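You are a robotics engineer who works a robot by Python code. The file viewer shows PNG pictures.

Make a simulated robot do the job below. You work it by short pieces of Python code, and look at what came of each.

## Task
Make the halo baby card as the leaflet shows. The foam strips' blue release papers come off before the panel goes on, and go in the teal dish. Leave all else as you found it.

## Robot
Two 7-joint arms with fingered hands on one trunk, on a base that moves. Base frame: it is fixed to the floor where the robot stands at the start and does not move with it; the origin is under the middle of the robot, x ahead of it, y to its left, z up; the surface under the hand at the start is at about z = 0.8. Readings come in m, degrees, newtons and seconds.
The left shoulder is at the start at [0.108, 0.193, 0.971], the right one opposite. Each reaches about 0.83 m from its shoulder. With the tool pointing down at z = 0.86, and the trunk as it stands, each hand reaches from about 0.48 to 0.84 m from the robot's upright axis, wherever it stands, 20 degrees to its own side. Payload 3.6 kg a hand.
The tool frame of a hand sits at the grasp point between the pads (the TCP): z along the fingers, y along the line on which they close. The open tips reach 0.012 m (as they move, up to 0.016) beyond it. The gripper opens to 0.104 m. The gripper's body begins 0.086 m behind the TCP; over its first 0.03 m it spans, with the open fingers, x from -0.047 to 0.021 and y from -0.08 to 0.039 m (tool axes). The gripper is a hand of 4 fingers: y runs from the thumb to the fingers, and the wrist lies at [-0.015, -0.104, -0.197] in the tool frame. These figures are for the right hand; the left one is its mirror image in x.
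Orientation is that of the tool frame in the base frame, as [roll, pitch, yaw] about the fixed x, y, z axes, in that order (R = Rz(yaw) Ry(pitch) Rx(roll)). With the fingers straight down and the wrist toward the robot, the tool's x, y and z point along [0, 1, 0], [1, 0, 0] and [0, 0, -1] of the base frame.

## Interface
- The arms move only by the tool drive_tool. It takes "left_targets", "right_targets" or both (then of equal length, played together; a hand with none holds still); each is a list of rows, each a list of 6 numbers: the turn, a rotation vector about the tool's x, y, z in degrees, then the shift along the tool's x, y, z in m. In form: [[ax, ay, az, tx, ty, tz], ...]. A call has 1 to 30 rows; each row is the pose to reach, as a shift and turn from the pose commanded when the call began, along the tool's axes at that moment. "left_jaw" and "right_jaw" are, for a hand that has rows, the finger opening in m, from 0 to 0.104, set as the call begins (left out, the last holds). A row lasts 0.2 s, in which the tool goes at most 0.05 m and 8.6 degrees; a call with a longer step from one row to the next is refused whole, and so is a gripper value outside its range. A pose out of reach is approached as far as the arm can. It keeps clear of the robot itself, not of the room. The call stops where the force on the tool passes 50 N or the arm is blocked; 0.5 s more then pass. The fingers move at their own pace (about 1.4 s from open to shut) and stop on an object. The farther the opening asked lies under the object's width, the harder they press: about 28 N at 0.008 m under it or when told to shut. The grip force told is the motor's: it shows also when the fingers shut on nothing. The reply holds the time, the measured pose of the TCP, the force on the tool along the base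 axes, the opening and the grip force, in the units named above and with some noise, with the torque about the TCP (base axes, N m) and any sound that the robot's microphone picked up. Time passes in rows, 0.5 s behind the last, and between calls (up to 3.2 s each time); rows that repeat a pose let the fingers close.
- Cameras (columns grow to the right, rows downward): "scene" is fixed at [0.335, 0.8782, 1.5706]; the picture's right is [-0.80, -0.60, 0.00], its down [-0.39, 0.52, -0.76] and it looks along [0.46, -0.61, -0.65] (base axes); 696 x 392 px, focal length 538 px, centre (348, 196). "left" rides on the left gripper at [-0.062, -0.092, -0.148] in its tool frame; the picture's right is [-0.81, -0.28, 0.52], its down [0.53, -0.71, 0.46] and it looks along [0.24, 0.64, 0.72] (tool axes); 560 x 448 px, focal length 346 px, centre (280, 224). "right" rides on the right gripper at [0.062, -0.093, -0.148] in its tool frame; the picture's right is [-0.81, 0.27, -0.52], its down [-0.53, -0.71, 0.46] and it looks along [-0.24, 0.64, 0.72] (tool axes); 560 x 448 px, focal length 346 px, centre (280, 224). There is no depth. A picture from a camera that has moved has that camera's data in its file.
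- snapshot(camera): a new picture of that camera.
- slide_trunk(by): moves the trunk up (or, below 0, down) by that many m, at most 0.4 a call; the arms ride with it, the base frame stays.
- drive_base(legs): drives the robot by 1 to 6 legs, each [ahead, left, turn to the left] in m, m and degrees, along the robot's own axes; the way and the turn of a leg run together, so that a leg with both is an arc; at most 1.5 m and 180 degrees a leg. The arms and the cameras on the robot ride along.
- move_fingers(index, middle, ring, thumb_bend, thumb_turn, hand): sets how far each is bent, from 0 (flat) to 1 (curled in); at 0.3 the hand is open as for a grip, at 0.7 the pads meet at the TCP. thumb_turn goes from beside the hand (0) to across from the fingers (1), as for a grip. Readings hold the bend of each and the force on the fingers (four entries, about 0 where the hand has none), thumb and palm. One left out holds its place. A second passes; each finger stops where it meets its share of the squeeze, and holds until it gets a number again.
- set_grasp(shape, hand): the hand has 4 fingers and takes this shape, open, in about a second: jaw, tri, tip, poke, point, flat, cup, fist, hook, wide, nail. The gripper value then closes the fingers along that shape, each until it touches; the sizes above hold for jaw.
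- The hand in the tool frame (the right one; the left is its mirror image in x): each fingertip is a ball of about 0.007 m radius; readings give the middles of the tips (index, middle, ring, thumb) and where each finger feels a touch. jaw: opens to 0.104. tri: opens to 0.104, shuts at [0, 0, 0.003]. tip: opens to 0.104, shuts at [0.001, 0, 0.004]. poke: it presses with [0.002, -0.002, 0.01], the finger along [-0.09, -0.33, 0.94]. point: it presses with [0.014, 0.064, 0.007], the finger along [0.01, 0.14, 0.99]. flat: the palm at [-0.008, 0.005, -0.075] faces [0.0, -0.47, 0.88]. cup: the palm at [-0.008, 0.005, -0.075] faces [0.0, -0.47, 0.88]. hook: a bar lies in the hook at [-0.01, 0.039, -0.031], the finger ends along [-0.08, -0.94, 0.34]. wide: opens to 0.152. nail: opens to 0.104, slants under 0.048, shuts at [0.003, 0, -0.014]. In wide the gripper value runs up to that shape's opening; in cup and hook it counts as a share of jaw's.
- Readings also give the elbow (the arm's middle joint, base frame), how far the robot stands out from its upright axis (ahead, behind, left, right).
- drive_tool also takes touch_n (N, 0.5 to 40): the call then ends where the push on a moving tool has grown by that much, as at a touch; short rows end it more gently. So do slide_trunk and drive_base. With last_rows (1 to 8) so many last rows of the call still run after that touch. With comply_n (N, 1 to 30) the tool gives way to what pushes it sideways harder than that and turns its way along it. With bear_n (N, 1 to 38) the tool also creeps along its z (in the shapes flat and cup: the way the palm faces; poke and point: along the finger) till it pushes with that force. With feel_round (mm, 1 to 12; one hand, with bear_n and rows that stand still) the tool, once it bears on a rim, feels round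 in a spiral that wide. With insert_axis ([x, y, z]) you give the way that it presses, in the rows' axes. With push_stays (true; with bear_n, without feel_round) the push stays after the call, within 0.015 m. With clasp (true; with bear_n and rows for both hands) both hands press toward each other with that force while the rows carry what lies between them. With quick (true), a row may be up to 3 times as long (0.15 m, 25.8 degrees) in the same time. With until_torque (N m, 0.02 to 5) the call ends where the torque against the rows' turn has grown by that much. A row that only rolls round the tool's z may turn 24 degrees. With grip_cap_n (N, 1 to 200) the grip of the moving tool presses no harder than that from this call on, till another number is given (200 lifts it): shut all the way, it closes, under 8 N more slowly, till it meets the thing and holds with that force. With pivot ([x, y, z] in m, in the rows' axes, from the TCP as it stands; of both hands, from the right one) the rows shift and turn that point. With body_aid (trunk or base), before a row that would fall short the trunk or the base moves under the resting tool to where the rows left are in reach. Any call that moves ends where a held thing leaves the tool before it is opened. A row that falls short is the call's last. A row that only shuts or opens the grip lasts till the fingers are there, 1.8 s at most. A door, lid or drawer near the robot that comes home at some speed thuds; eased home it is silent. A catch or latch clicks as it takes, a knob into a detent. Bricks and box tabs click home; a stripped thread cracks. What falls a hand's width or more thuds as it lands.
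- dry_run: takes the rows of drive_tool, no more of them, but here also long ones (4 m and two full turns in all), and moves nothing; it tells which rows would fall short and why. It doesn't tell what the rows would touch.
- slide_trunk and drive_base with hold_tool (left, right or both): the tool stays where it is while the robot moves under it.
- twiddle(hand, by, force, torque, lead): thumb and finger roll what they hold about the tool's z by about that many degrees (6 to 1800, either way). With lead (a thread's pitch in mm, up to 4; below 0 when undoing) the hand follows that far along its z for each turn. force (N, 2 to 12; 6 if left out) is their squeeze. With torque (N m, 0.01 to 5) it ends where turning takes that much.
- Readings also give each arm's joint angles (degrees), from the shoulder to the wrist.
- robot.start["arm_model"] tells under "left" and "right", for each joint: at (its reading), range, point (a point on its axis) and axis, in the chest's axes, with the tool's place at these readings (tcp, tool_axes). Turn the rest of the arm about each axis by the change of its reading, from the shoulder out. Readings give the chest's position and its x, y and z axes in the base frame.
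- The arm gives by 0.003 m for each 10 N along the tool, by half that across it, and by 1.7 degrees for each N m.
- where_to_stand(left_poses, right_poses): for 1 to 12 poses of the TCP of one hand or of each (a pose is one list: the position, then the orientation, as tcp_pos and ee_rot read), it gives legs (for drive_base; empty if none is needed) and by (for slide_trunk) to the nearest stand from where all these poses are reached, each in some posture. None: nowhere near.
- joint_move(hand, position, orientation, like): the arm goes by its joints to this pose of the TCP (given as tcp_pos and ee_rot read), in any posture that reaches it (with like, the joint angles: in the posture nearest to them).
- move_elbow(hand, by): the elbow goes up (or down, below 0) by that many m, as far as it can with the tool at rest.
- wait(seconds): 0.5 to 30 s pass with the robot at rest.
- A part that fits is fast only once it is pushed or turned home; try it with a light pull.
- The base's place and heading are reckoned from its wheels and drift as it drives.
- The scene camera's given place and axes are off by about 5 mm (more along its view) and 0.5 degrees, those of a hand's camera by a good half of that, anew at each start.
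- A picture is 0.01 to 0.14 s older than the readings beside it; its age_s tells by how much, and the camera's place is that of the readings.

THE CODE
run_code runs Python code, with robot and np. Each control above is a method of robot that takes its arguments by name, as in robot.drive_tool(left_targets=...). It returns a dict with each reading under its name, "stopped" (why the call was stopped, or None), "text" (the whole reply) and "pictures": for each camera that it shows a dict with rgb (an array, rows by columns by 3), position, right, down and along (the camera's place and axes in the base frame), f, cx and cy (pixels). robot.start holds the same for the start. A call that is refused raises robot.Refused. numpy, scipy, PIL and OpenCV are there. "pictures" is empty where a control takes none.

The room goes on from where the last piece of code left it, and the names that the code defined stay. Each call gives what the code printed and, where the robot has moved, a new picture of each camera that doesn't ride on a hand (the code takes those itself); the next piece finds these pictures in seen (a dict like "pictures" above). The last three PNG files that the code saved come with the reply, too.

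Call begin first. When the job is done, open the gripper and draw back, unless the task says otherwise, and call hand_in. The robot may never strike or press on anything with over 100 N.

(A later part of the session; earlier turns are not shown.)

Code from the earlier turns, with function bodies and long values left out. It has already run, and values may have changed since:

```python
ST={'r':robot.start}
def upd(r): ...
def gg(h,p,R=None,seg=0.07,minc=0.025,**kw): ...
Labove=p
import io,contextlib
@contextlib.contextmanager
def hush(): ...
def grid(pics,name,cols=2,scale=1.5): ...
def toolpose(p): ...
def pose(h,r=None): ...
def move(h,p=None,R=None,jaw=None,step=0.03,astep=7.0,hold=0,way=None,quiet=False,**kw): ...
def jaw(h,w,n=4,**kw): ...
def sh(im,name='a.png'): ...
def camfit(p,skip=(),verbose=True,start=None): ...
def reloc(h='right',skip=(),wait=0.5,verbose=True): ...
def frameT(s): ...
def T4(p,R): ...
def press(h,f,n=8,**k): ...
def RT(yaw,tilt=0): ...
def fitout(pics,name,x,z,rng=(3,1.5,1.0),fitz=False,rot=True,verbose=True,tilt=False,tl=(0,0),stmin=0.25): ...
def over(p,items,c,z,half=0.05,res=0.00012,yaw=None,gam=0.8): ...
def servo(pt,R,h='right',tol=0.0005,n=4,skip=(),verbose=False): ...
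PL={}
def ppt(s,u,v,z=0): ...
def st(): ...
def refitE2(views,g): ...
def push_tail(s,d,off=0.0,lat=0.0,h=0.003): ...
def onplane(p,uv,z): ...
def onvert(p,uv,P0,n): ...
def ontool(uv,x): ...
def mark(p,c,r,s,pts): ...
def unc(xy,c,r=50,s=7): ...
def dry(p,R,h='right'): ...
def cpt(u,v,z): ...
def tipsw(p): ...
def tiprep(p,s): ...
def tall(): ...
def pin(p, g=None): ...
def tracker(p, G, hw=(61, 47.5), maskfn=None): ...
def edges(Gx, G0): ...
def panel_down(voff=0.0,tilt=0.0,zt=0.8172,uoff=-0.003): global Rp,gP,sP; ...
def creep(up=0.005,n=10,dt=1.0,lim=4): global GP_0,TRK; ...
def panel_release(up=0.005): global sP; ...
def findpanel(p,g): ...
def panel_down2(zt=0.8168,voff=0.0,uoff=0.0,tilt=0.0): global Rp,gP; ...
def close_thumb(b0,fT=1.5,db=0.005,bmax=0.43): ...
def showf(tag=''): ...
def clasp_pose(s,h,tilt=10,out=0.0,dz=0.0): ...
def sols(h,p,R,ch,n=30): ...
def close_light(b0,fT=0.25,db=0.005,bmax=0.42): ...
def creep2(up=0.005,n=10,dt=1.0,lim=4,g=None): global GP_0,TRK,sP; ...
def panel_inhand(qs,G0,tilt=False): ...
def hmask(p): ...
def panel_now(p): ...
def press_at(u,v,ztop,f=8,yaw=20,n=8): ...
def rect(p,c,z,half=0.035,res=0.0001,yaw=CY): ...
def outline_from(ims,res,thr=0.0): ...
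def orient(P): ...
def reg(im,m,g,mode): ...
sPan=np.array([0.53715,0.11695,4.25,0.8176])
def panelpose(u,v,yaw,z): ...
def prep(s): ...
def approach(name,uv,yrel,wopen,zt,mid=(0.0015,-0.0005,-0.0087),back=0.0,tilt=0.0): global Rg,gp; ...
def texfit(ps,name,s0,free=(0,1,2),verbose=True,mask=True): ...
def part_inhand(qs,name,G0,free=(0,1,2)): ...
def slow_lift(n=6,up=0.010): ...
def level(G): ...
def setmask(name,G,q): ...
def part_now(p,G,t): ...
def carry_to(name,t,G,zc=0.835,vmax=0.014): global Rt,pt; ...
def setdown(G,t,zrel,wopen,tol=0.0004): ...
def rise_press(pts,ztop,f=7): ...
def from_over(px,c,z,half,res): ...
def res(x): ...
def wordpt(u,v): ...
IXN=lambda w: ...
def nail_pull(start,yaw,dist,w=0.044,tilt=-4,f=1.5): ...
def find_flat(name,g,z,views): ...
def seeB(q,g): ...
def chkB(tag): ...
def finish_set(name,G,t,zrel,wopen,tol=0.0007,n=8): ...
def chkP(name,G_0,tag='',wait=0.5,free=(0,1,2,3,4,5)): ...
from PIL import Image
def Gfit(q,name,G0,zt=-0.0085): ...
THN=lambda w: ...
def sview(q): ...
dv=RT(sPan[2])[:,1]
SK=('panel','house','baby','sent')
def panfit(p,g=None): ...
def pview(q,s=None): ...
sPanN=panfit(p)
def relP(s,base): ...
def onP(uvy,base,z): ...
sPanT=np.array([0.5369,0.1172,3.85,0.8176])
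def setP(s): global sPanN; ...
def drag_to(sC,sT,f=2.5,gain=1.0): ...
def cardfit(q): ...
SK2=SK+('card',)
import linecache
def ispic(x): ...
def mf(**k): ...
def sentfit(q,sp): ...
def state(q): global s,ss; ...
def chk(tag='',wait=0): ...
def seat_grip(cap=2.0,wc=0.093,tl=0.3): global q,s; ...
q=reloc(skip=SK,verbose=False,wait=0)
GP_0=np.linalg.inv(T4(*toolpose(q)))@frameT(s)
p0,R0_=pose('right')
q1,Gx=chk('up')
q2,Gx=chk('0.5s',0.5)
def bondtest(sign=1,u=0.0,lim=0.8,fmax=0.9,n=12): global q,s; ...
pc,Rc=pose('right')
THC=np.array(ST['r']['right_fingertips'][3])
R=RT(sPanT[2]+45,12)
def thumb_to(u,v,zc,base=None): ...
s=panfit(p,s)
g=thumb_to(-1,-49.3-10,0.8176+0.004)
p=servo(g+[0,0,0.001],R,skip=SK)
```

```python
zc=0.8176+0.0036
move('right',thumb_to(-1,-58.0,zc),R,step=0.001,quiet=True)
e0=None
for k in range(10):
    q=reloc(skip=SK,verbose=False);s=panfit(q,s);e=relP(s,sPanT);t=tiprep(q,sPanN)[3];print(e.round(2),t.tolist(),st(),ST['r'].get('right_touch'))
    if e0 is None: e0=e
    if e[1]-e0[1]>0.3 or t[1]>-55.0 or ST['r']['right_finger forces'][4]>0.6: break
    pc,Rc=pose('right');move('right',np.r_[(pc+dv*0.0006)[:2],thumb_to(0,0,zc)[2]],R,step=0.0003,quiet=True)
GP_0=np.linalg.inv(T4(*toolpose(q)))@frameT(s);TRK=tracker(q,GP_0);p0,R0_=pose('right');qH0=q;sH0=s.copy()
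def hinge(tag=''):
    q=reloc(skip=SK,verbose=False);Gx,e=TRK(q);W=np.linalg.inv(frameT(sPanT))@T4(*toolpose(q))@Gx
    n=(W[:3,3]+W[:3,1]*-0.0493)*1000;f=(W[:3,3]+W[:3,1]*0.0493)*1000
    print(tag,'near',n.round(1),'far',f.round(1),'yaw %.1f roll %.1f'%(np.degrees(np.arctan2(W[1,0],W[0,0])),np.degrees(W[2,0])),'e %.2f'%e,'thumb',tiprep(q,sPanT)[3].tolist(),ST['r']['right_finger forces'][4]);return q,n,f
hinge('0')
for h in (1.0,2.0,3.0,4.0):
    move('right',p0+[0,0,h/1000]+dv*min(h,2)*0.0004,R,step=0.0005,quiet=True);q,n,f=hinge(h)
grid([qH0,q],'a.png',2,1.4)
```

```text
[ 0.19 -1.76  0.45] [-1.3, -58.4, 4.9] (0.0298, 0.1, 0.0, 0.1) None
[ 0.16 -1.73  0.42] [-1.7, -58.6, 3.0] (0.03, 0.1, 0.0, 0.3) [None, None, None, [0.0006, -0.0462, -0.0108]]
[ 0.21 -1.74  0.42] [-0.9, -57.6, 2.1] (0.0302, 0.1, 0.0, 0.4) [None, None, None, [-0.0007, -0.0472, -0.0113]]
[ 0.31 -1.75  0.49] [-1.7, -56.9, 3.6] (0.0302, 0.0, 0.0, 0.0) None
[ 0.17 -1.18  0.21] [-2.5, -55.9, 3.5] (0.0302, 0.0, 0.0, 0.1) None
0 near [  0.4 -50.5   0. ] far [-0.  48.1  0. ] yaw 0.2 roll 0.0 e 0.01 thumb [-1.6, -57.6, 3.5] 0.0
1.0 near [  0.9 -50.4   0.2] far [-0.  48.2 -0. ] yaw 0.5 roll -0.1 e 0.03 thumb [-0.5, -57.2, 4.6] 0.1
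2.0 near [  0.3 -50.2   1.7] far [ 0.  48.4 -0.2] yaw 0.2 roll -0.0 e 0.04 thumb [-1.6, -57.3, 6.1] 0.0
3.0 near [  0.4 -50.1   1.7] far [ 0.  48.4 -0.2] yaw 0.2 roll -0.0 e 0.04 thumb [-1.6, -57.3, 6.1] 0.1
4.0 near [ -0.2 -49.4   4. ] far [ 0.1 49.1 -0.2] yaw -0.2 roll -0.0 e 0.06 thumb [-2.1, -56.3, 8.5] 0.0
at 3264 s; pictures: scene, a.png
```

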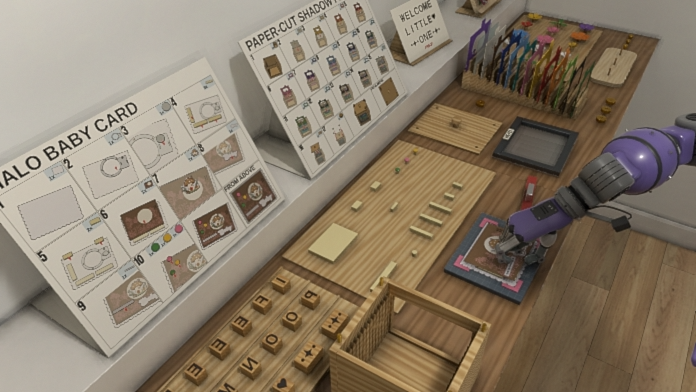

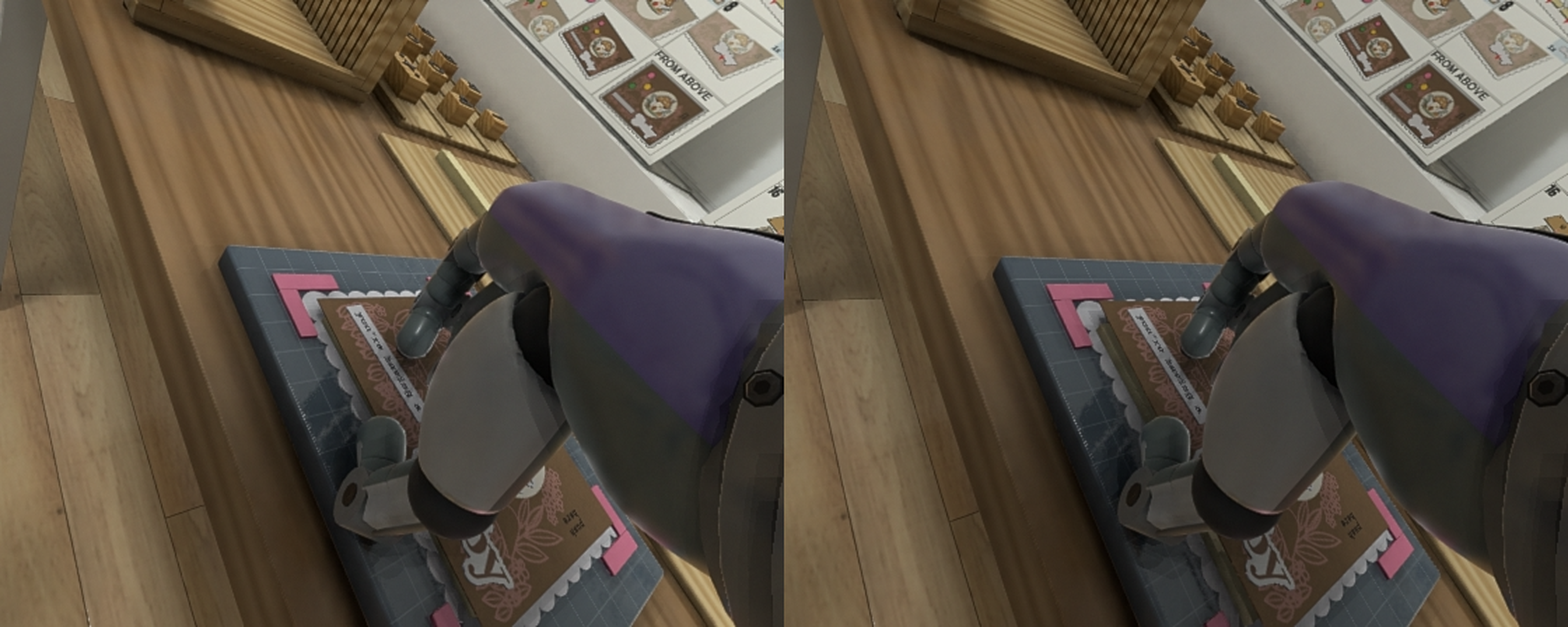

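```python
def hinge_to(h,off=-7.0,vfar=49.2):
    vn=vfar-np.sqrt(98.6**2-h**2)
    return move('right',thumb_to(-1.7,vn+off,0.8176+(h+4.5)/1000,sPanT),R,step=0.0008,quiet=True)
hs=[]
for h in (6,8.5,11,14,17,20,23,26,28):
    hinge_to(h);q,n,f=hinge(h);hs.append(q)
    if n[2]<h-3: print('slipped');break
grid([hs[len(hs)//2],q],'a.png',2,1.5)
```

```text
6 near [ -0.8 -48.4   5.5] far [ 0.2 50.  -0.4] yaw -0.6 roll 0.1 e 0.11 thumb [-2.6, -55.2, 9.9] 0.1
8.5 near [ -0.5 -48.3   8.6] far [ 0.2 49.9 -0.4] yaw -0.4 roll 0.2 e 0.19 thumb [-2.1, -56.2, 13.1] 0.0
11 near [ -1.2 -50.4  10.7] far [ 0.2 47.6 -0.7] yaw -0.8 roll 0.3 e 0.22 thumb [-2.8, -58.4, 15.2] 0.1
14 near [ -0.2 -43.8  14.4] far [ 3.4 54.7 11.2] yaw -2.1 roll -0.0 e 6.21 thumb [-2.5, -52.0, 18.9] 0.1
17 near [  1.5 -48.3  17.2] far [ 3.3 50.2 14.1] yaw -1.1 roll -1.4 e 7.51 thumb [-2.5, -55.1, 21.0] 0.0
20 near [ -2.  -41.6  17.1] far [-0.9 56.9 14.4] yaw -0.6 roll 2.3 e 7.59 thumb [-3.0, -53.9, 25.3] 0.0
23 near [ -0.7 -43.8  25.6] far [-0.8 54.4 16.9] yaw 0.1 roll 1.1 e 6.43 thumb [-2.8, -53.9, 27.3] 0.0
26 near [ -1.7 -44.6  31.5] far [ 5.9 53.6 27.2] yaw -4.4 roll 0.2 e 4.99 thumb [-1.7, -51.9, 31.0] 0.0
28 near [ -1.4 -46.3  31.8] far [ 1.  51.8 22.1] yaw -1.3 roll 1.0 e 6.13 thumb [-3.1, -51.6, 32.0] 0.0
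at 3278 s; pictures: scene, a.png
```

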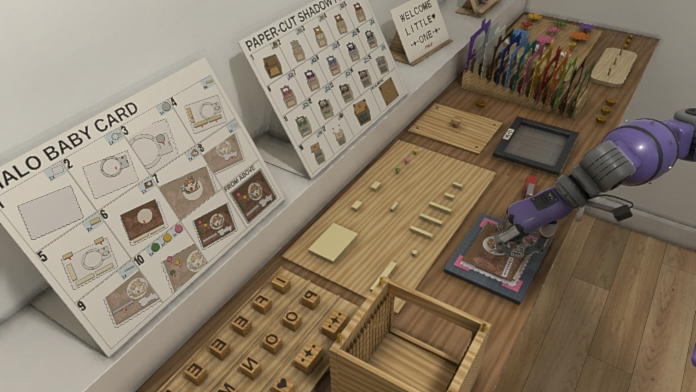

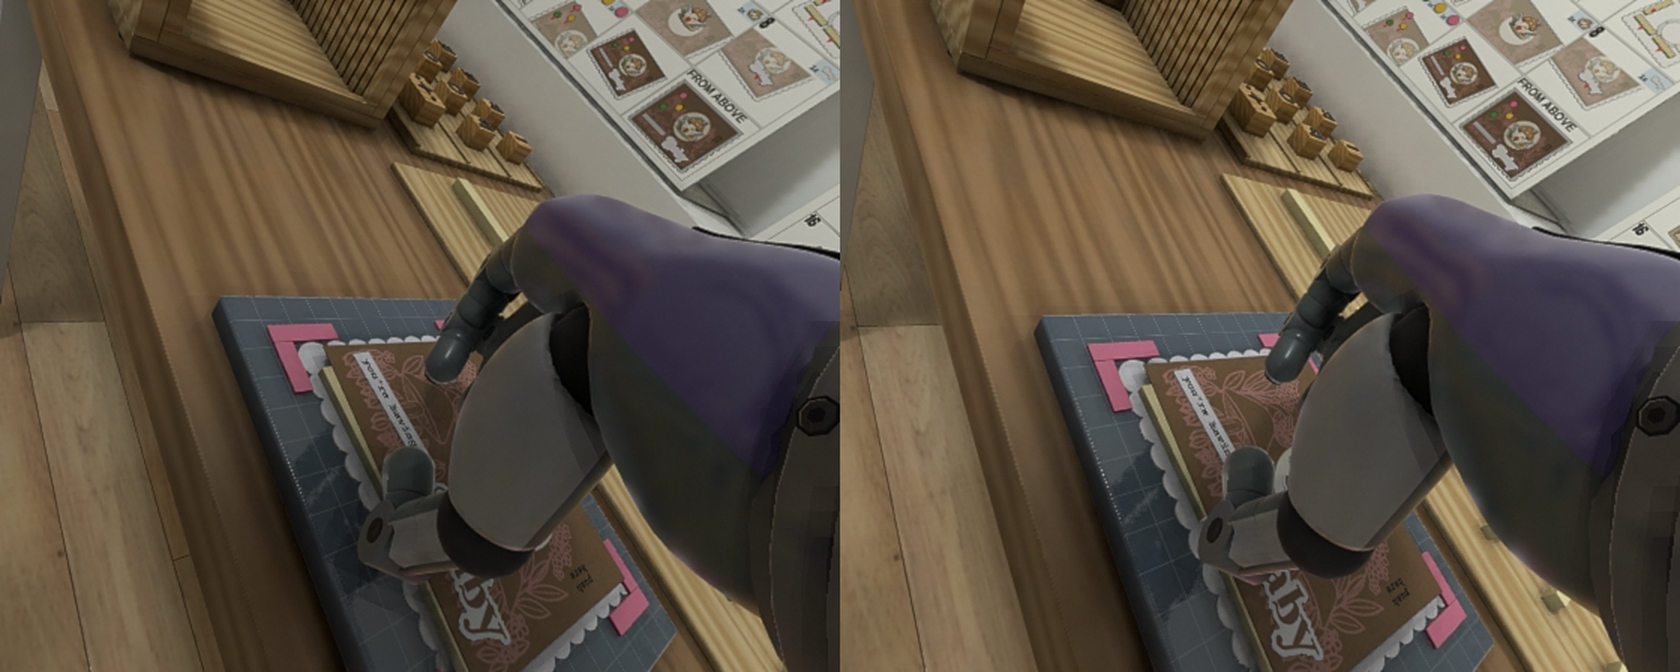

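```python
with hush(): assert gg('right',[0.545,0.07,0.87],RT(25),seg=0.1)
p=reloc(skip=SK);p=camfit(p,skip=SK)
best=[]
for dvv in (0,2,4,6):
    s_=panfit(p,onP([0,dvv,0],sPanT,0.8176));print(relP(s_,sPanT).round(2))
sh(over(p,[('panel',sPanT)],sPan,0.8176,half=0.08,res=0.00016,yaw=sPan[2]))
```

```text
camfit n 719 d [-0.97 -1.19  2.15  0.13 -0.66  0.78] sd [0.19 0.24 0.21] tool [0.5455 0.0702 0.8713] cmd [0.5444 0.0703 0.8706]
camfit n 714 d [-0.45 -0.62  0.76 -0.1   0.03 -0.06] sd [0.19 0.24 0.21] tool [0.5455 0.0702 0.8713] cmd [0.5455 0.0702 0.8713]
[-0.66  3.08 -1.16]
[-0.67  3.09 -1.16]
[-0.67  3.09 -1.17]
[-0.66  3.09 -1.17]
at 3281 s; pictures: scene, a.png
```

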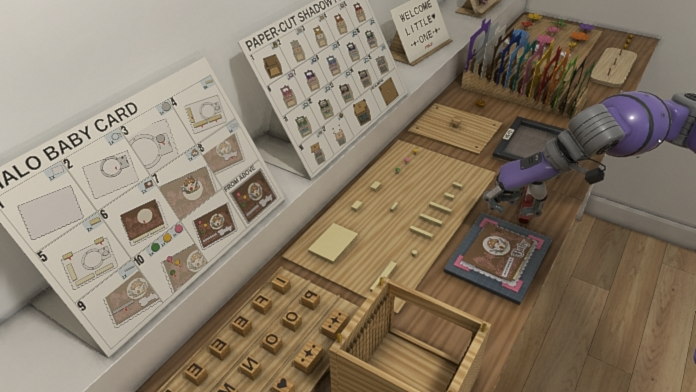

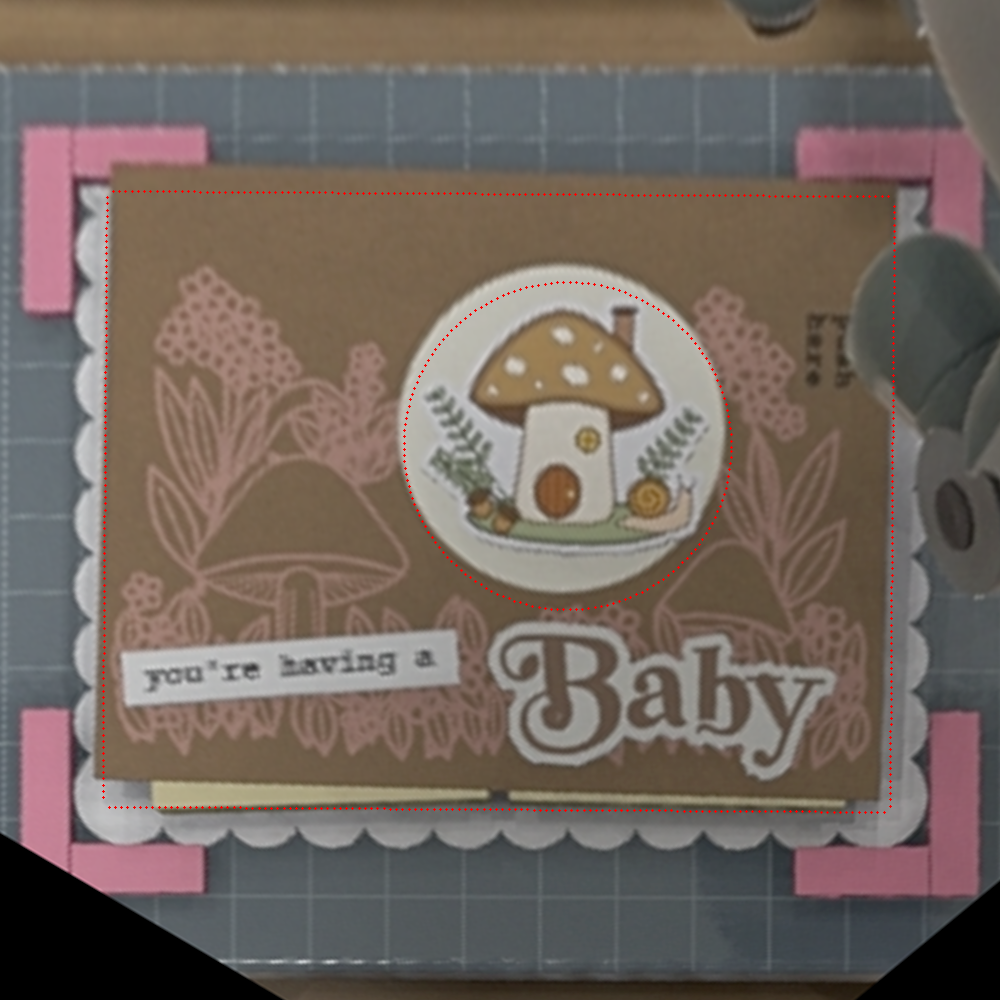

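```python
s=s_;setP(s)
upd(robot.set_grasp(shape='tip',hand='right'));jaw('right',0.104,n=10,grip_cap_n=200)
def edgepush(sign,u,vstop,fmax=0.9,n=16):
    global s,q
    R=RT(sPanT[2],0.3-1.2*sign*-1 if False else 0.3-1.0*(-sign));P0=ppt(s,u,0.6+0.3*sign);g=np.array([P0[0],P0[1],0.8232])
    with hush(): assert gg('right',g+[0,0,0.012],R,seg=0.1)
    reloc(skip=SK,verbose=False);p=servo(g+[0,0,0.005],R,skip=SK)
    for dz in (0.003,0.001,0):
        r=move('right',g+[0,0,dz],R,quiet=True)
        if max(r['right_finger forces'])>0.5: print('touch',dz);break
    for k in range(n):
        q=reloc(skip=SK2,verbose=False);s=panfit(q,s);c=cardfit(q);e=relP(s,c);f=ST['r']['right_finger forces'];print('panel/card',e.round(2),'card',relP(c,sPanT).round(2),f[0],f[4],tiprep(q,s)[3 if sign>0 else 0].tolist())
        if (e[1]-vstop)*sign>0 or max(f)>fmax: break
        pc,Rc=pose('right');move('right',np.r_[(pc+sign*dv*0.0005)[:2],g[2]],R,step=0.00025,quiet=True)
    pc,Rc=pose('right');move('right',pc-sign*dv*0.0015+[0,0,0.001],Rc,step=0.001,quiet=True);move('right',pc-sign*dv*0.0015+[0,0,0.012],Rc,step=0.003,quiet=True)
    q=reloc(skip=SK2,verbose=False);s=panfit(q,s);c=cardfit(q);print('after: panel/card',relP(s,c).round(2),'card',relP(c,sPanT).round(2));setP(s)
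edgepush(-1,-13,0.9)
```

```text
servo err mm [ 0.09 -0.44 -0.24] its 2
panel/card [-0.85  3.2  -1.09] card [-0.06 -0.38 -0.19] 0.0 0.0 [-14.6, 58.9, 3.8]
panel/card [-0.84  3.22 -1.11] card [-0.07 -0.4  -0.19] 0.0 0.0 [-14.5, 58.9, 3.8]
panel/card [-0.83  3.18 -1.11] card [-0.01 -0.54 -0.29] 0.0 0.1 [-14.8, 57.5, 2.9]
panel/card [-0.83  3.21 -1.06] card [-0.06 -0.35 -0.14] 0.0 0.0 [-15.1, 57.4, 3.3]
panel/card [-0.83  3.21 -1.05] card [-0.08 -0.35 -0.15] 0.0 0.0 [-15.0, 57.1, 3.3]
panel/card [-0.82  3.1  -1.08] card [-0.06 -0.41 -0.18] 0.1 0.1 [-14.6, 55.8, 3.7]
panel/card [-0.82  3.09 -1.07] card [-0.06 -0.42 -0.18] 0.1 0.1 [-14.6, 55.8, 3.7]
panel/card [-0.59  2.34 -0.98] card [-0.04 -0.54 -0.25] 0.1 0.0 [-14.2, 55.7, 3.6]
panel/card [-0.6   2.17 -0.89] card [-0.04 -0.5  -0.23] 0.0 0.0 [-15.6, 55.5, 4.3]
panel/card [-0.27  0.61 -0.48] card [-0.08 -0.46 -0.21] 0.0 0.0 [-15.1, 56.5, 3.3]
after: panel/card [-0.26  0.62 -0.5 ] card [-0.06 -0.51 -0.23]
at 3305 s; pictures: scene
```

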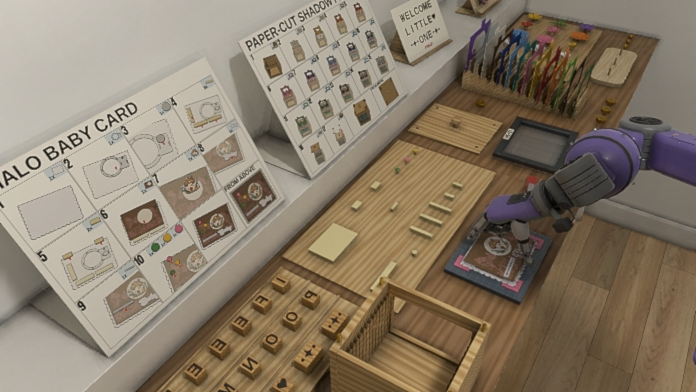

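```python
def presses(pts,f,n=10):
    pc,Rc=pose('right');move('right',np.r_[pc[:2],0.85],Rc,step=0.008,quiet=True)
    jaw('right',0.0,n=10,grip_cap_n=5);reloc(skip=SK,verbose=False)
    for u,v in pts: press_at(u,v,0.8176,f=f,yaw=10,n=n)
    pc,Rc=pose('right');move('right',np.r_[pc[:2],0.85],Rc,step=0.008,quiet=True);jaw('right',0.104,n=10,grip_cap_n=200)
presses([(-8,-18)],10)
edgepush(-1,-25,0.2)
```

```text
(-8, -18) z 0.8284 F [-2.2, -0.1, 9.1] [-0.7, -0.45, 9.46] None []
servo err mm [-0.22  0.1   0.65] its 3
panel/card [-0.34  0.68 -0.55] card [-0.17  0.05 -0.2 ] 0.1 0.0 [-26.5, 57.5, 2.7]
panel/card [-0.38  0.65 -0.55] card [-0.19  0.12 -0.16] 0.1 0.1 [-26.4, 57.7, 2.0]
panel/card [-0.35  0.64 -0.58] card [-0.18  0.05 -0.21] 0.1 0.0 [-25.5, 56.8, 2.9]
panel/card [-0.36  0.65 -0.6 ] card [-0.18  0.07 -0.18] 0.0 0.0 [-25.9, 56.4, 1.2]
panel/card [-0.28  0.22 -0.22] card [-0.16  0.04 -0.23] 0.0 0.0 [-26.1, 55.6, 2.9]
panel/card [-0.2   0.01 -0.14] card [-0.21  0.03 -0.25] 0.0 0.1 [-26.1, 55.8, 1.9]
after: panel/card [-0.23 -0.03 -0.1 ] card [-0.16  0.06 -0.2 ]
at 3352 s; pictures: scene
```

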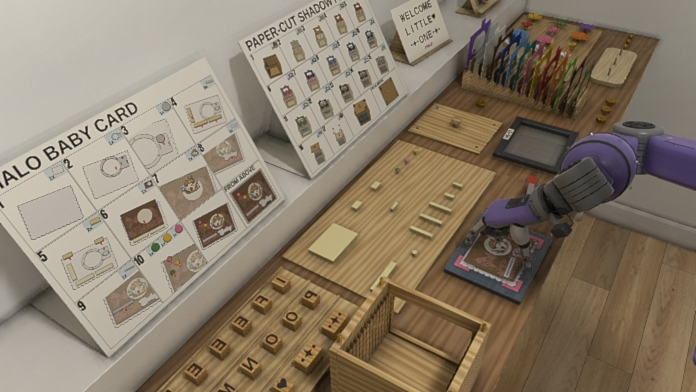

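```python
def slide(sign,u,vstop,zt=0.8245,n=30,stp=0.001):
    global s,q
    R=RT(sPanT[2],0.3+2.0*sign);P0=ppt(s,u,0.6+0.3*sign);g=np.array([P0[0],P0[1],zt+0.0018])
    with hush(): assert gg('right',g+[0,0,0.012],R,seg=0.1)
    reloc(skip=SK,verbose=False);p=servo(g+[0,0,0.005],R,skip=SK)
    for dz in (0.003,0.001,0):
        r=move('right',g+[0,0,dz],R,quiet=True)
        if max(r['right_finger forces'])>0.5: print('touch',dz);break
    for k in range(n):
        q=reloc(skip=SK,verbose=False);s=panfit(q,s);e=relP(s,sPanT);f=ST['r']['right_finger forces'];print('panel',e.round(2),f[0],f[4],tiprep(q,s)[[0,3]].tolist())
        if (e[1]-vstop)*sign>0 or max(f)>0.9: break
        pc,Rc=pose('right');move('right',np.r_[(pc+sign*dv*stp)[:2],g[2]],R,step=0.0005,quiet=True)
    pc,Rc=pose('right');move('right',pc-sign*dv*0.0015+[0,0,0.001],Rc,step=0.001,quiet=True);move('right',pc-sign*dv*0.0015+[0,0,0.012],Rc,step=0.003,quiet=True)
    q=reloc(skip=SK,verbose=False);s=panfit(q,s);print('after',relP(s,sPanT).round(2));setP(s)
slide(-1,0,-8.5)
with hush(): assert gg('right',[0.60,0.05,0.875],RT(35),seg=0.1)
p=reloc(skip=SK);sh(over(p,[('bare',PL['D']),('bare',PL['E'])],sPan,0.8164,half=0.08,res=0.00016,yaw=sPan[2]))
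```

```text
servo err mm [-0.11  0.01  0.31] its 3
panel [-0.19 -0.03 -0.22] 0.0 0.1 [[-0.2, 58.5, 4.0], [0.6, -59.9, 7.3]]
panel [-0.14 -0.06 -0.29] 0.1 0.1 [[-1.2, 57.9, 4.0], [-0.2, -60.4, 7.3]]
panel [-0.15 -0.05 -0.24] 0.0 0.0 [[-0.6, 57.1, 4.0], [0.4, -61.2, 7.5]]
panel [-0.17 -0.06 -0.25] 0.0 0.0 [[-1.7, 55.1, 5.0], [-0.8, -63.2, 8.3]]
panel [-0.17 -0.11 -0.26] 0.2 0.1 [[-1.2, 54.4, 4.0], [-0.1, -64.0, 7.4]]
panel [-0.1  -1.04 -0.47] 0.2 0.0 [[-0.9, 54.4, 3.9], [0.5, -63.9, 7.4]]
panel [-0.09 -1.56 -0.46] 0.1 0.0 [[-1.3, 53.6, 4.8], [0.2, -64.8, 8.2]]
panel [-0.   -1.53 -0.45] 0.3 0.0 [[-0.8, 53.5, 3.9], [-0.5, -64.8, 7.2]]
panel [-0.05 -2.94 -0.36] 0.1 0.1 [[-1.4, 53.4, 4.5], [-0.2, -64.9, 8.7]]
panel [ 0.11 -4.82 -0.11] 0.2 0.0 [[-1.2, 53.6, 4.2], [-0.6, -64.8, 7.6]]
panel [ 0.07 -4.92 -0.04] 0.1 0.1 [[-0.8, 53.9, 4.1], [-0.3, -64.4, 7.6]]
panel [ 0.02 -6.03  0.14] 0.1 0.0 [[-0.9, 53.7, 4.2], [-0.7, -64.7, 7.5]]
panel [ 0.13 -6.93 -0.16] 0.1 0.0 [[-0.7, 53.7, 4.2], [0.1, -64.7, 7.6]]
panel [ 0.23 -8.14 -0.33] 0.0 0.1 [[-1.0, 53.7, 4.5], [-0.7, -64.7, 7.6]]
panel [ 0.17 -9.19 -0.23] 0.1 0.0 [[-1.2, 53.4, 4.6], [-1.0, -65.0, 7.3]]
after [ 0.15 -9.2  -0.15]
camfit n 716 d [-0.42 -1.35 -0.22  1.8  -0.17  0.38] sd [0.26 0.24 0.24] tool [0.6006 0.0481 0.8752] cmd [0.6    0.0496 0.875 ]
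at 3406 s; pictures: scene, a.png
```

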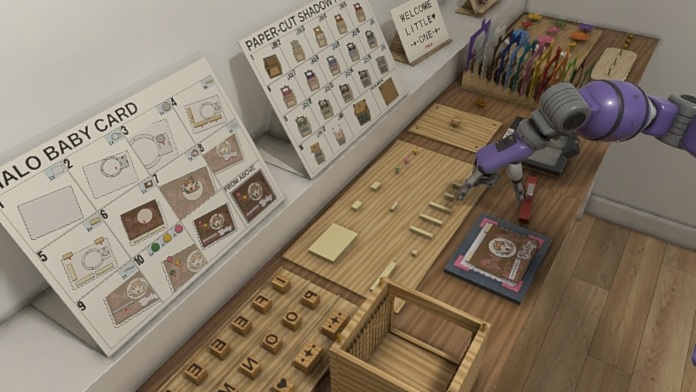

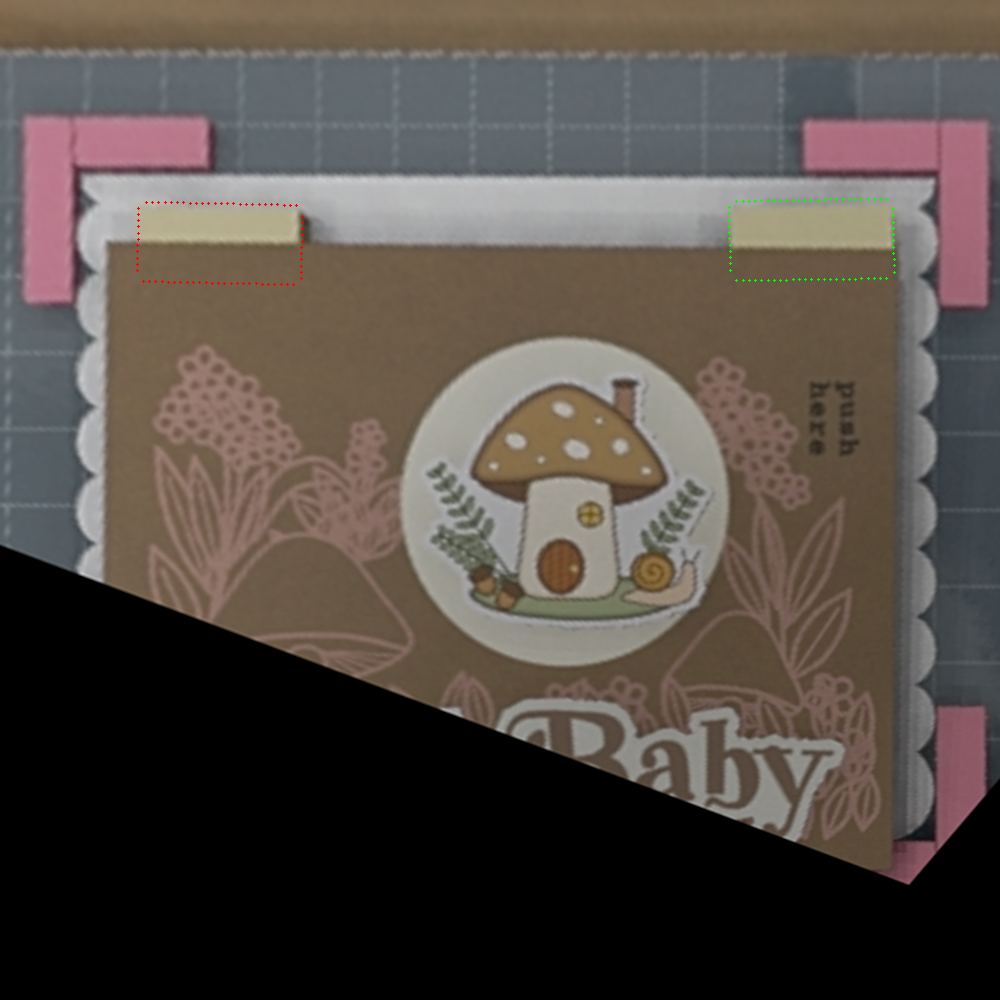

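```python
upd(robot.set_grasp(shape='nail',hand='right'));jaw('right',0.03,n=12,grip_cap_n=200);upd(robot.wait(seconds=1.0))
def foamtest(u,vedge,yaw=0,fmax=0.7,n=10):
    global q
    IXC=np.array(ST['r']['right_fingertips'][0]);R=RT(sPanT[2]+yaw,-8)
    P=ppt(sPanT,u,vedge+5.3+2.5);g=np.array([P[0],P[1],0.8164+0.0052])-R@IXC
    with hush(): assert gg('right',g+[0,0,0.02],R,seg=0.1)
    reloc(skip=SK,verbose=False);move('right',g+[0,0,0.007],R,step=0.004,quiet=True);p=servo(g+[0,0,0.001],R,skip=SK);print(tiprep(p,sPanT)[[0,3]].tolist())
    ims=[over(p,[],ppt(sPanT,u,vedge),0.8164,half=0.025,res=0.0001,yaw=sPanT[2])]
    for k in range(n):
        pc,Rc=pose('right');move('right',np.r_[(pc-dv*0.0006)[:2],g[2]],R,step=0.0003,quiet=True)
        q=reloc(skip=SK2,verbose=False);f=ST['r']['right_finger forces'];t=tiprep(q,sPanT)[0];print(t.tolist(),f[0],f[4],ST['r']['right_mean force'],ST['r'].get('right_touch'),'card',relP(cardfit(q),sPanT).round(2))
        if max(f)>fmax or t[1]<vedge+5.3-2.2: break
    ims.append(over(q,[],ppt(sPanT,u,vedge),0.8164,half=0.025,res=0.0001,yaw=sPanT[2]))
    pc,Rc=pose('right');move('right',pc+dv*0.003,Rc,step=0.001,quiet=True);move('right',pc+dv*0.003+[0,0,0.02],Rc,step=0.004,quiet=True)
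    return ims
ims=foamtest(42,47.6)
with hush(): assert gg('right',[0.60,0.05,0.875],RT(35),seg=0.1)
p=reloc(skip=SK);sh(over(p,[('bare',PL['D']),('bare',PL['E'])],sPan,0.8164,half=0.08,res=0.00016,yaw=sPan[2]),'b.png');grid(ims,'a.png',2,1)
```

```text
servo err mm [ 0.33 -0.17  0.5 ] its 0
[[42.3, 55.8, 5.4], [42.9, 12.3, 12.8]]
[42.2, 56.2, 4.0] 0.0 0.0 [0.22, -0.14, -0.25] None card [-0.26  0.16  0.02]
[42.1, 54.6, 4.2] 0.1 0.0 [-0.13, -0.11, 0.0] None card [-0.21  0.06  0.05]
[42.0, 54.6, 4.2] 0.0 0.0 [-0.04, 0.05, -0.14] None card [-0.21  0.07  0.06]
[41.0, 54.3, 4.0] 0.0 0.0 [0.19, -0.02, -0.42] None card [-0.29  0.16  0.01]
[42.0, 52.7, 4.0] 0.1 0.1 [0.15, 0.31, 0.51] None card [-0.27  0.08 -0.02]
[42.0, 52.9, 2.8] 0.0 0.0 [0.05, -0.37, -0.09] None card [-0.37  0.2  -0.09]
[41.3, 54.2, 5.3] 0.5 0.0 [0.67, 0.06, 0.06] [[-0.0028, 0.0173, -0.0079], None, None, None] card [-0.29  0.39  0.08]
[40.9, 53.0, 4.1] 1.4 0.0 [1.51, -0.34, 0.52] [[-0.0008, 0.0168, -0.0076], None, None, None] card [-0.17  0.11  0.08]
camfit n 705 d [-0.71 -1.03  1.1   0.54  0.24  0.65] sd [0.26 0.24 0.24] tool [0.5998 0.0491 0.8759] cmd [0.5996 0.0503 0.8753]
at 3435 s; pictures: scene, b.png, a.png
```

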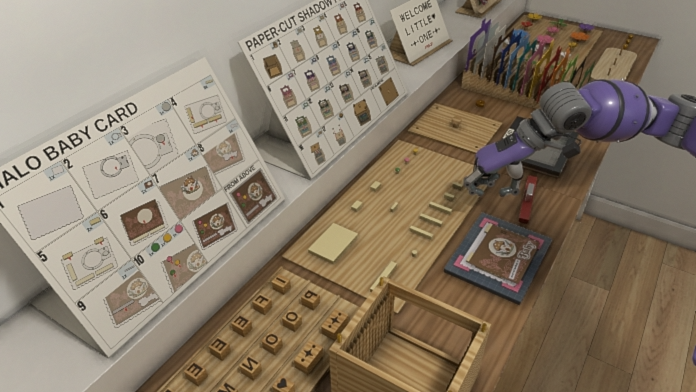

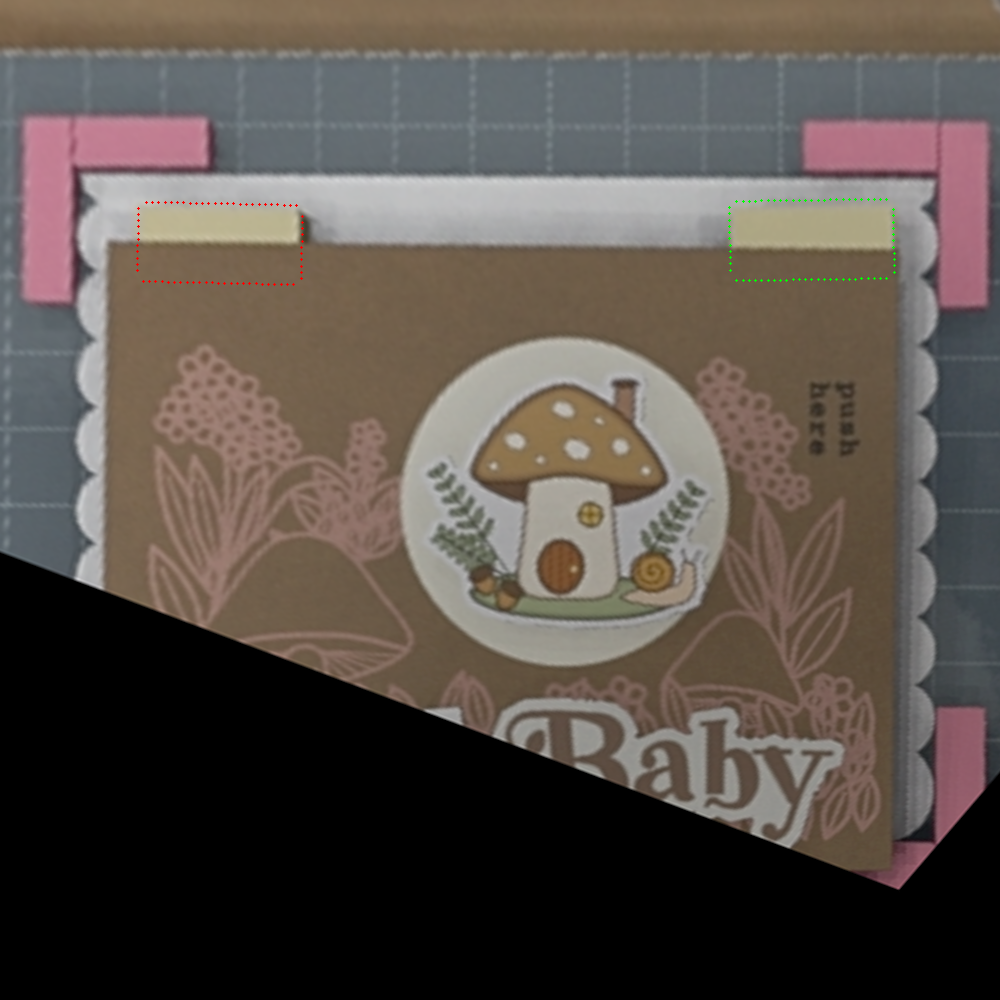

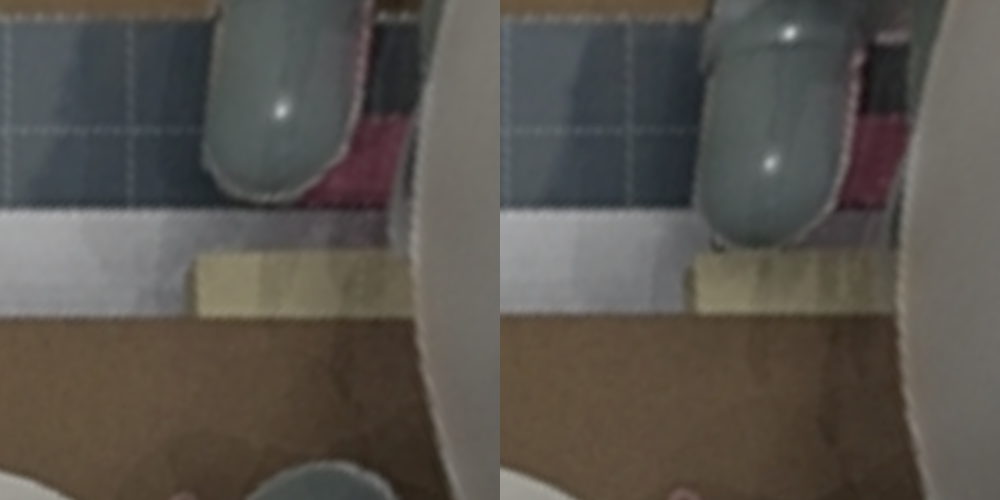

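```python
ims=foamtest(-38,46.6)
pc,Rc=pose('right');move('right',np.r_[pc[:2],0.85],Rc,step=0.008,quiet=True)
upd(robot.set_grasp(shape='tip',hand='right'));jaw('right',0.104,n=10,grip_cap_n=200)
slide(1,0,2.5,stp=0.0015)
with hush(): assert gg('right',[0.545,0.07,0.87],RT(25),seg=0.1)
p=reloc(skip=SK);sh(over(p,[('bareL',PL['A']),('bareL',PL['B'])],sPan,0.8164,half=0.08,res=0.00016,yaw=sPan[2]),'b.png');grid(ims,'a.png',2,1)
```

```text
servo err mm [ 0.6  -0.27  0.26] its 3
[[-37.8, 54.9, 5.3], [-36.3, 10.1, 12.1]]
[-38.0, 53.6, 4.2] 0.1 0.1 [0.14, -0.07, 0.19] None card [-0.2  -0.03 -0.1 ]
[-38.2, 53.6, 4.0] 0.0 0.0 [0.21, 0.03, -0.04] None card [-0.22  0.06 -0.02]
[-37.4, 53.1, 3.7] 0.0 0.1 [0.11, -0.19, 0.18] None card [-0.21  0.01 -0.05]
[-37.4, 53.1, 3.6] 0.0 0.0 [0.15, -0.03, 0.04] None card [-0.2   0.01 -0.06]
[-38.0, 52.1, 4.0] 0.7 0.1 [-0.08, 0.01, 0.39] [[-0.0001, 0.0177, -0.0079], None, None, None] card [-0.2   0.01  0.03]
[-37.7, 51.7, 4.4] 1.5 0.0 [1.8, 0.42, 0.5] [[-0.0013, 0.0173, -0.0075], None, None, None] card [-0.13 -0.03  0.01]
servo err mm [-0.24 -0.24  0.37] its 2
panel [ 0.24 -9.3  -0.2 ] 0.0 0.1 [[-0.9, 58.9, 8.1], [0.1, -59.2, 2.9]]
panel [ 0.25 -9.35 -0.25] 0.0 0.1 [[-0.8, 60.8, 9.6], [-0.8, -57.3, 4.6]]
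panel [ 0.28 -8.35 -0.34] 0.1 0.0 [[-1.2, 61.1, 8.7], [-0.0, -57.0, 3.6]]
panel [ 0.28 -8.22 -0.38] 0.0 0.0 [[-1.7, 61.9, 9.7], [-0.5, -56.2, 4.6]]
panel [ 0.5  -5.82 -0.27] 0.0 0.0 [[-1.9, 61.4, 8.2], [-1.5, -56.7, 3.6]]
panel [ 0.63 -4.18  0.  ] 0.0 0.1 [[-1.2, 61.6, 8.2], [-1.2, -56.5, 3.6]]
panel [ 0.7  -3.65 -0.04] 0.0 0.0 [[-1.0, 62.4, 9.2], [-1.0, -55.8, 4.6]]
panel [ 0.72 -6.29 -0.37] 0.0 0.1 [[-1.9, 67.3, 9.7], [-1.2, -50.8, 4.2]]
panel [ 0.84 -6.17 -0.36] 0.1 0.0 [[-1.7, 68.4, 7.9], [-1.1, -49.6, 2.5]]
panel [ 0.84 -6.17 -0.39] 0.1 0.0 [[-1.4, 69.8, 9.5], [-0.6, -48.3, 4.9]]
panel [ 1.   -6.   -0.35] 0.0 0.2 [[-1.1, 70.7, 8.5], [-0.6, -47.4, 3.9]]
panel [ 0.98 -5.96 -0.34] 0.0 0.5 [[-1.9, 71.3, 8.7], [-1.2, -46.8, 4.2]]
panel [ 0.93 -6.19 -0.68] 0.0 0.0 [[-2.9, 73.2, 8.5], [0.4, -46.6, 5.7]]
panel [ 0.98 -6.08 -0.52] 0.0 1.5 [[-2.1, 73.7, 9.8], [-0.3, -44.2, 5.2]]
after [ 0.97 -5.93 -0.56]
camfit n 759 d [-0.87 -1.92  0.39 -1.04 -1.16  0.02] sd [0.21 0.25 0.23] tool [0.545  0.0692 0.8705] cmd [0.5447 0.0704 0.8702]
at 3489 s; pictures: scene, b.png, a.png
```

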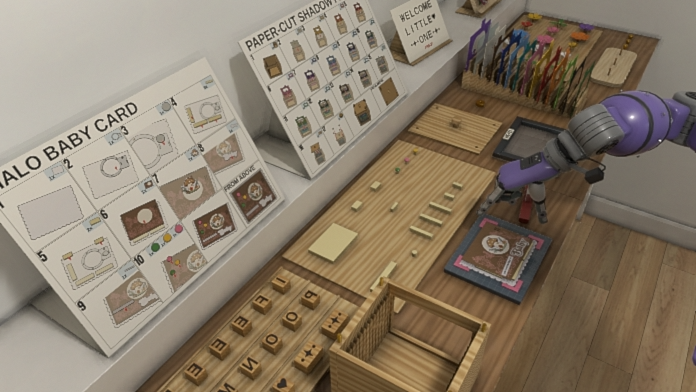

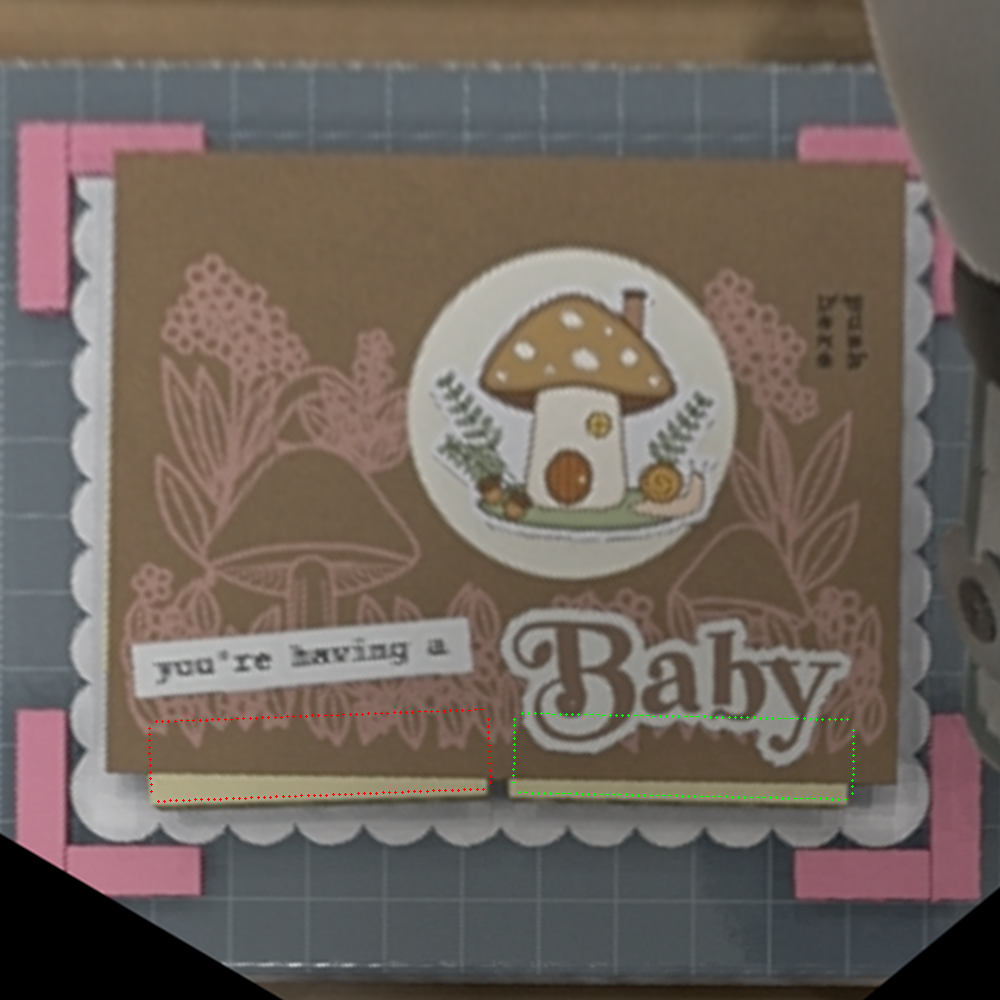

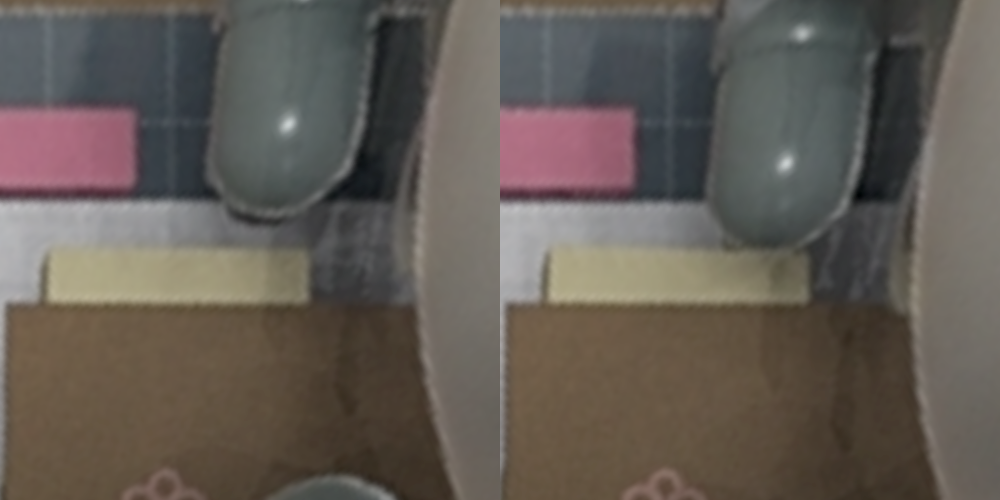

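```python
def panfit2(q,g):
    # locate via the house's texture first, then refine by the outline
    best=None
    for d_ in ((0,0),(0,2.5),(0,-2.5)):
        g_=onP([d_[0],d_[1],0],g,0.8176)
        with contextlib.redirect_stdout(io.StringIO()) as f_: s_=np.array(fitout([q],'panel',list(g_[:3]),0.8176,rng=(2,1.5,1)))
        t=f_.getvalue().split();n_,m_=int(t[t.index('n')+1]),float(t[t.index('med')+1])
        sc_=n_/(m_+0.15)
        if best is None or sc_>best[0]: best=(sc_,s_)
    return best[1]
import io,contextlib
s=panfit2(p,onP([1,5,-0.5],sPanT,0.8176));setP(s);c=cardfit(p);print(relP(s,sPanT).round(2),relP(c,sPanT).round(2))
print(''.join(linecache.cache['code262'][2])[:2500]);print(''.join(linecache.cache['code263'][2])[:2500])
sh(np.array(Image.fromarray(Labove['rgb']).resize((1400,1120),Image.LANCZOS)))
```

```text
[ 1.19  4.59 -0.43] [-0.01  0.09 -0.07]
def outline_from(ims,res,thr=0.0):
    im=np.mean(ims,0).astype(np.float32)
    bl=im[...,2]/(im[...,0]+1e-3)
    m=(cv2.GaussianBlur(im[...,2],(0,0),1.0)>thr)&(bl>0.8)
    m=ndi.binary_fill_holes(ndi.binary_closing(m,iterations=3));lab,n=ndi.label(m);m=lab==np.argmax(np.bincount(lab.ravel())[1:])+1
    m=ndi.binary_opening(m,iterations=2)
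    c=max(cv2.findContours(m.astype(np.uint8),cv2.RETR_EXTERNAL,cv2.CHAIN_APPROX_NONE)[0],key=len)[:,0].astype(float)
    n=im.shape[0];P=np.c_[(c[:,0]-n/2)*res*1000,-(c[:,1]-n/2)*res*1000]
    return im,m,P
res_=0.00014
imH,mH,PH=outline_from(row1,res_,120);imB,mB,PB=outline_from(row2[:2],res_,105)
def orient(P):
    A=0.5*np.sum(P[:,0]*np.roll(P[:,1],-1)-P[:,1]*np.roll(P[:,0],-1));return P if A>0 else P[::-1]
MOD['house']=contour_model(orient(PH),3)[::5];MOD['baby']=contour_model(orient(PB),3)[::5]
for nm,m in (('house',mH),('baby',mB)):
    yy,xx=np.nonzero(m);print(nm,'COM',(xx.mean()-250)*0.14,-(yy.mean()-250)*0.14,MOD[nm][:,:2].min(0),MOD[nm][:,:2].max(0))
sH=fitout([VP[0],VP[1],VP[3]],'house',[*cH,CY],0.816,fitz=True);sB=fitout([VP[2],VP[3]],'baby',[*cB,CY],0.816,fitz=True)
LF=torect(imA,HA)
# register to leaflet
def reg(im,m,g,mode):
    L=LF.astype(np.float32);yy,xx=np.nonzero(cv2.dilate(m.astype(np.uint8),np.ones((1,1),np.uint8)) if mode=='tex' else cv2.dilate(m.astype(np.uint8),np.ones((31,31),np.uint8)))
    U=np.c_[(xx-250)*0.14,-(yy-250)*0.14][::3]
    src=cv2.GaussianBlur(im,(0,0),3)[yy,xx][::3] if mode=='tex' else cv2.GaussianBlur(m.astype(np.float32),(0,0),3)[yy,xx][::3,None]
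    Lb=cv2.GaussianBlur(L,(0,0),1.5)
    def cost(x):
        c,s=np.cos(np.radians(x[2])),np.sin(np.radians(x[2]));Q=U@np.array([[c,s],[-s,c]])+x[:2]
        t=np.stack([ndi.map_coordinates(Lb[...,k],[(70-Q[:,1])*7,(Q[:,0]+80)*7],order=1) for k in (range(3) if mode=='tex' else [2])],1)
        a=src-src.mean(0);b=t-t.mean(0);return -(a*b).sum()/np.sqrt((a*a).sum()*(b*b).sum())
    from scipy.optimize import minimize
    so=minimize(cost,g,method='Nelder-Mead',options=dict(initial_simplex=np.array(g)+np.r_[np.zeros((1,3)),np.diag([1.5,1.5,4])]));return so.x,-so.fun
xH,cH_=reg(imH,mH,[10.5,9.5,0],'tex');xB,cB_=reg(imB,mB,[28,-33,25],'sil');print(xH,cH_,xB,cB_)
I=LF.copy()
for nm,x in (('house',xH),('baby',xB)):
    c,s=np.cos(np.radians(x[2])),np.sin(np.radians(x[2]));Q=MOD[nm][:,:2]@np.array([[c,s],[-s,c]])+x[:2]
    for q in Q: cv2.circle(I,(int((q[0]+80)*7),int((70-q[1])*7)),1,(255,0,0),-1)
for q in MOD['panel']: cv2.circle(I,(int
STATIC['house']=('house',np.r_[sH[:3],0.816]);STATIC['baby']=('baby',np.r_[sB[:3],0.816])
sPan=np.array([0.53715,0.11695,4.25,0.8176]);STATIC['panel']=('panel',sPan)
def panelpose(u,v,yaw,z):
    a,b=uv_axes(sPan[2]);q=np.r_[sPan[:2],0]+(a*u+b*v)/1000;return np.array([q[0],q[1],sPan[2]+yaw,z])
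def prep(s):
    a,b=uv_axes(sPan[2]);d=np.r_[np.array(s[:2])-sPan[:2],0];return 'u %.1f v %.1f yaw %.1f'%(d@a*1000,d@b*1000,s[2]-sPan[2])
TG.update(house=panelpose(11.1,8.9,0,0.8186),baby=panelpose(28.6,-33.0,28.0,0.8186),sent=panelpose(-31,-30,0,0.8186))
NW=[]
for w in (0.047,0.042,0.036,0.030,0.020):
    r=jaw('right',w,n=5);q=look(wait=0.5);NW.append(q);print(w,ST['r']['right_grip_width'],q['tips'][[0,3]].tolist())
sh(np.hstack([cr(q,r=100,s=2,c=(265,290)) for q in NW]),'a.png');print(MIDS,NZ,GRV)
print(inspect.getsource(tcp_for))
at 3489 s; pictures: a.png
```

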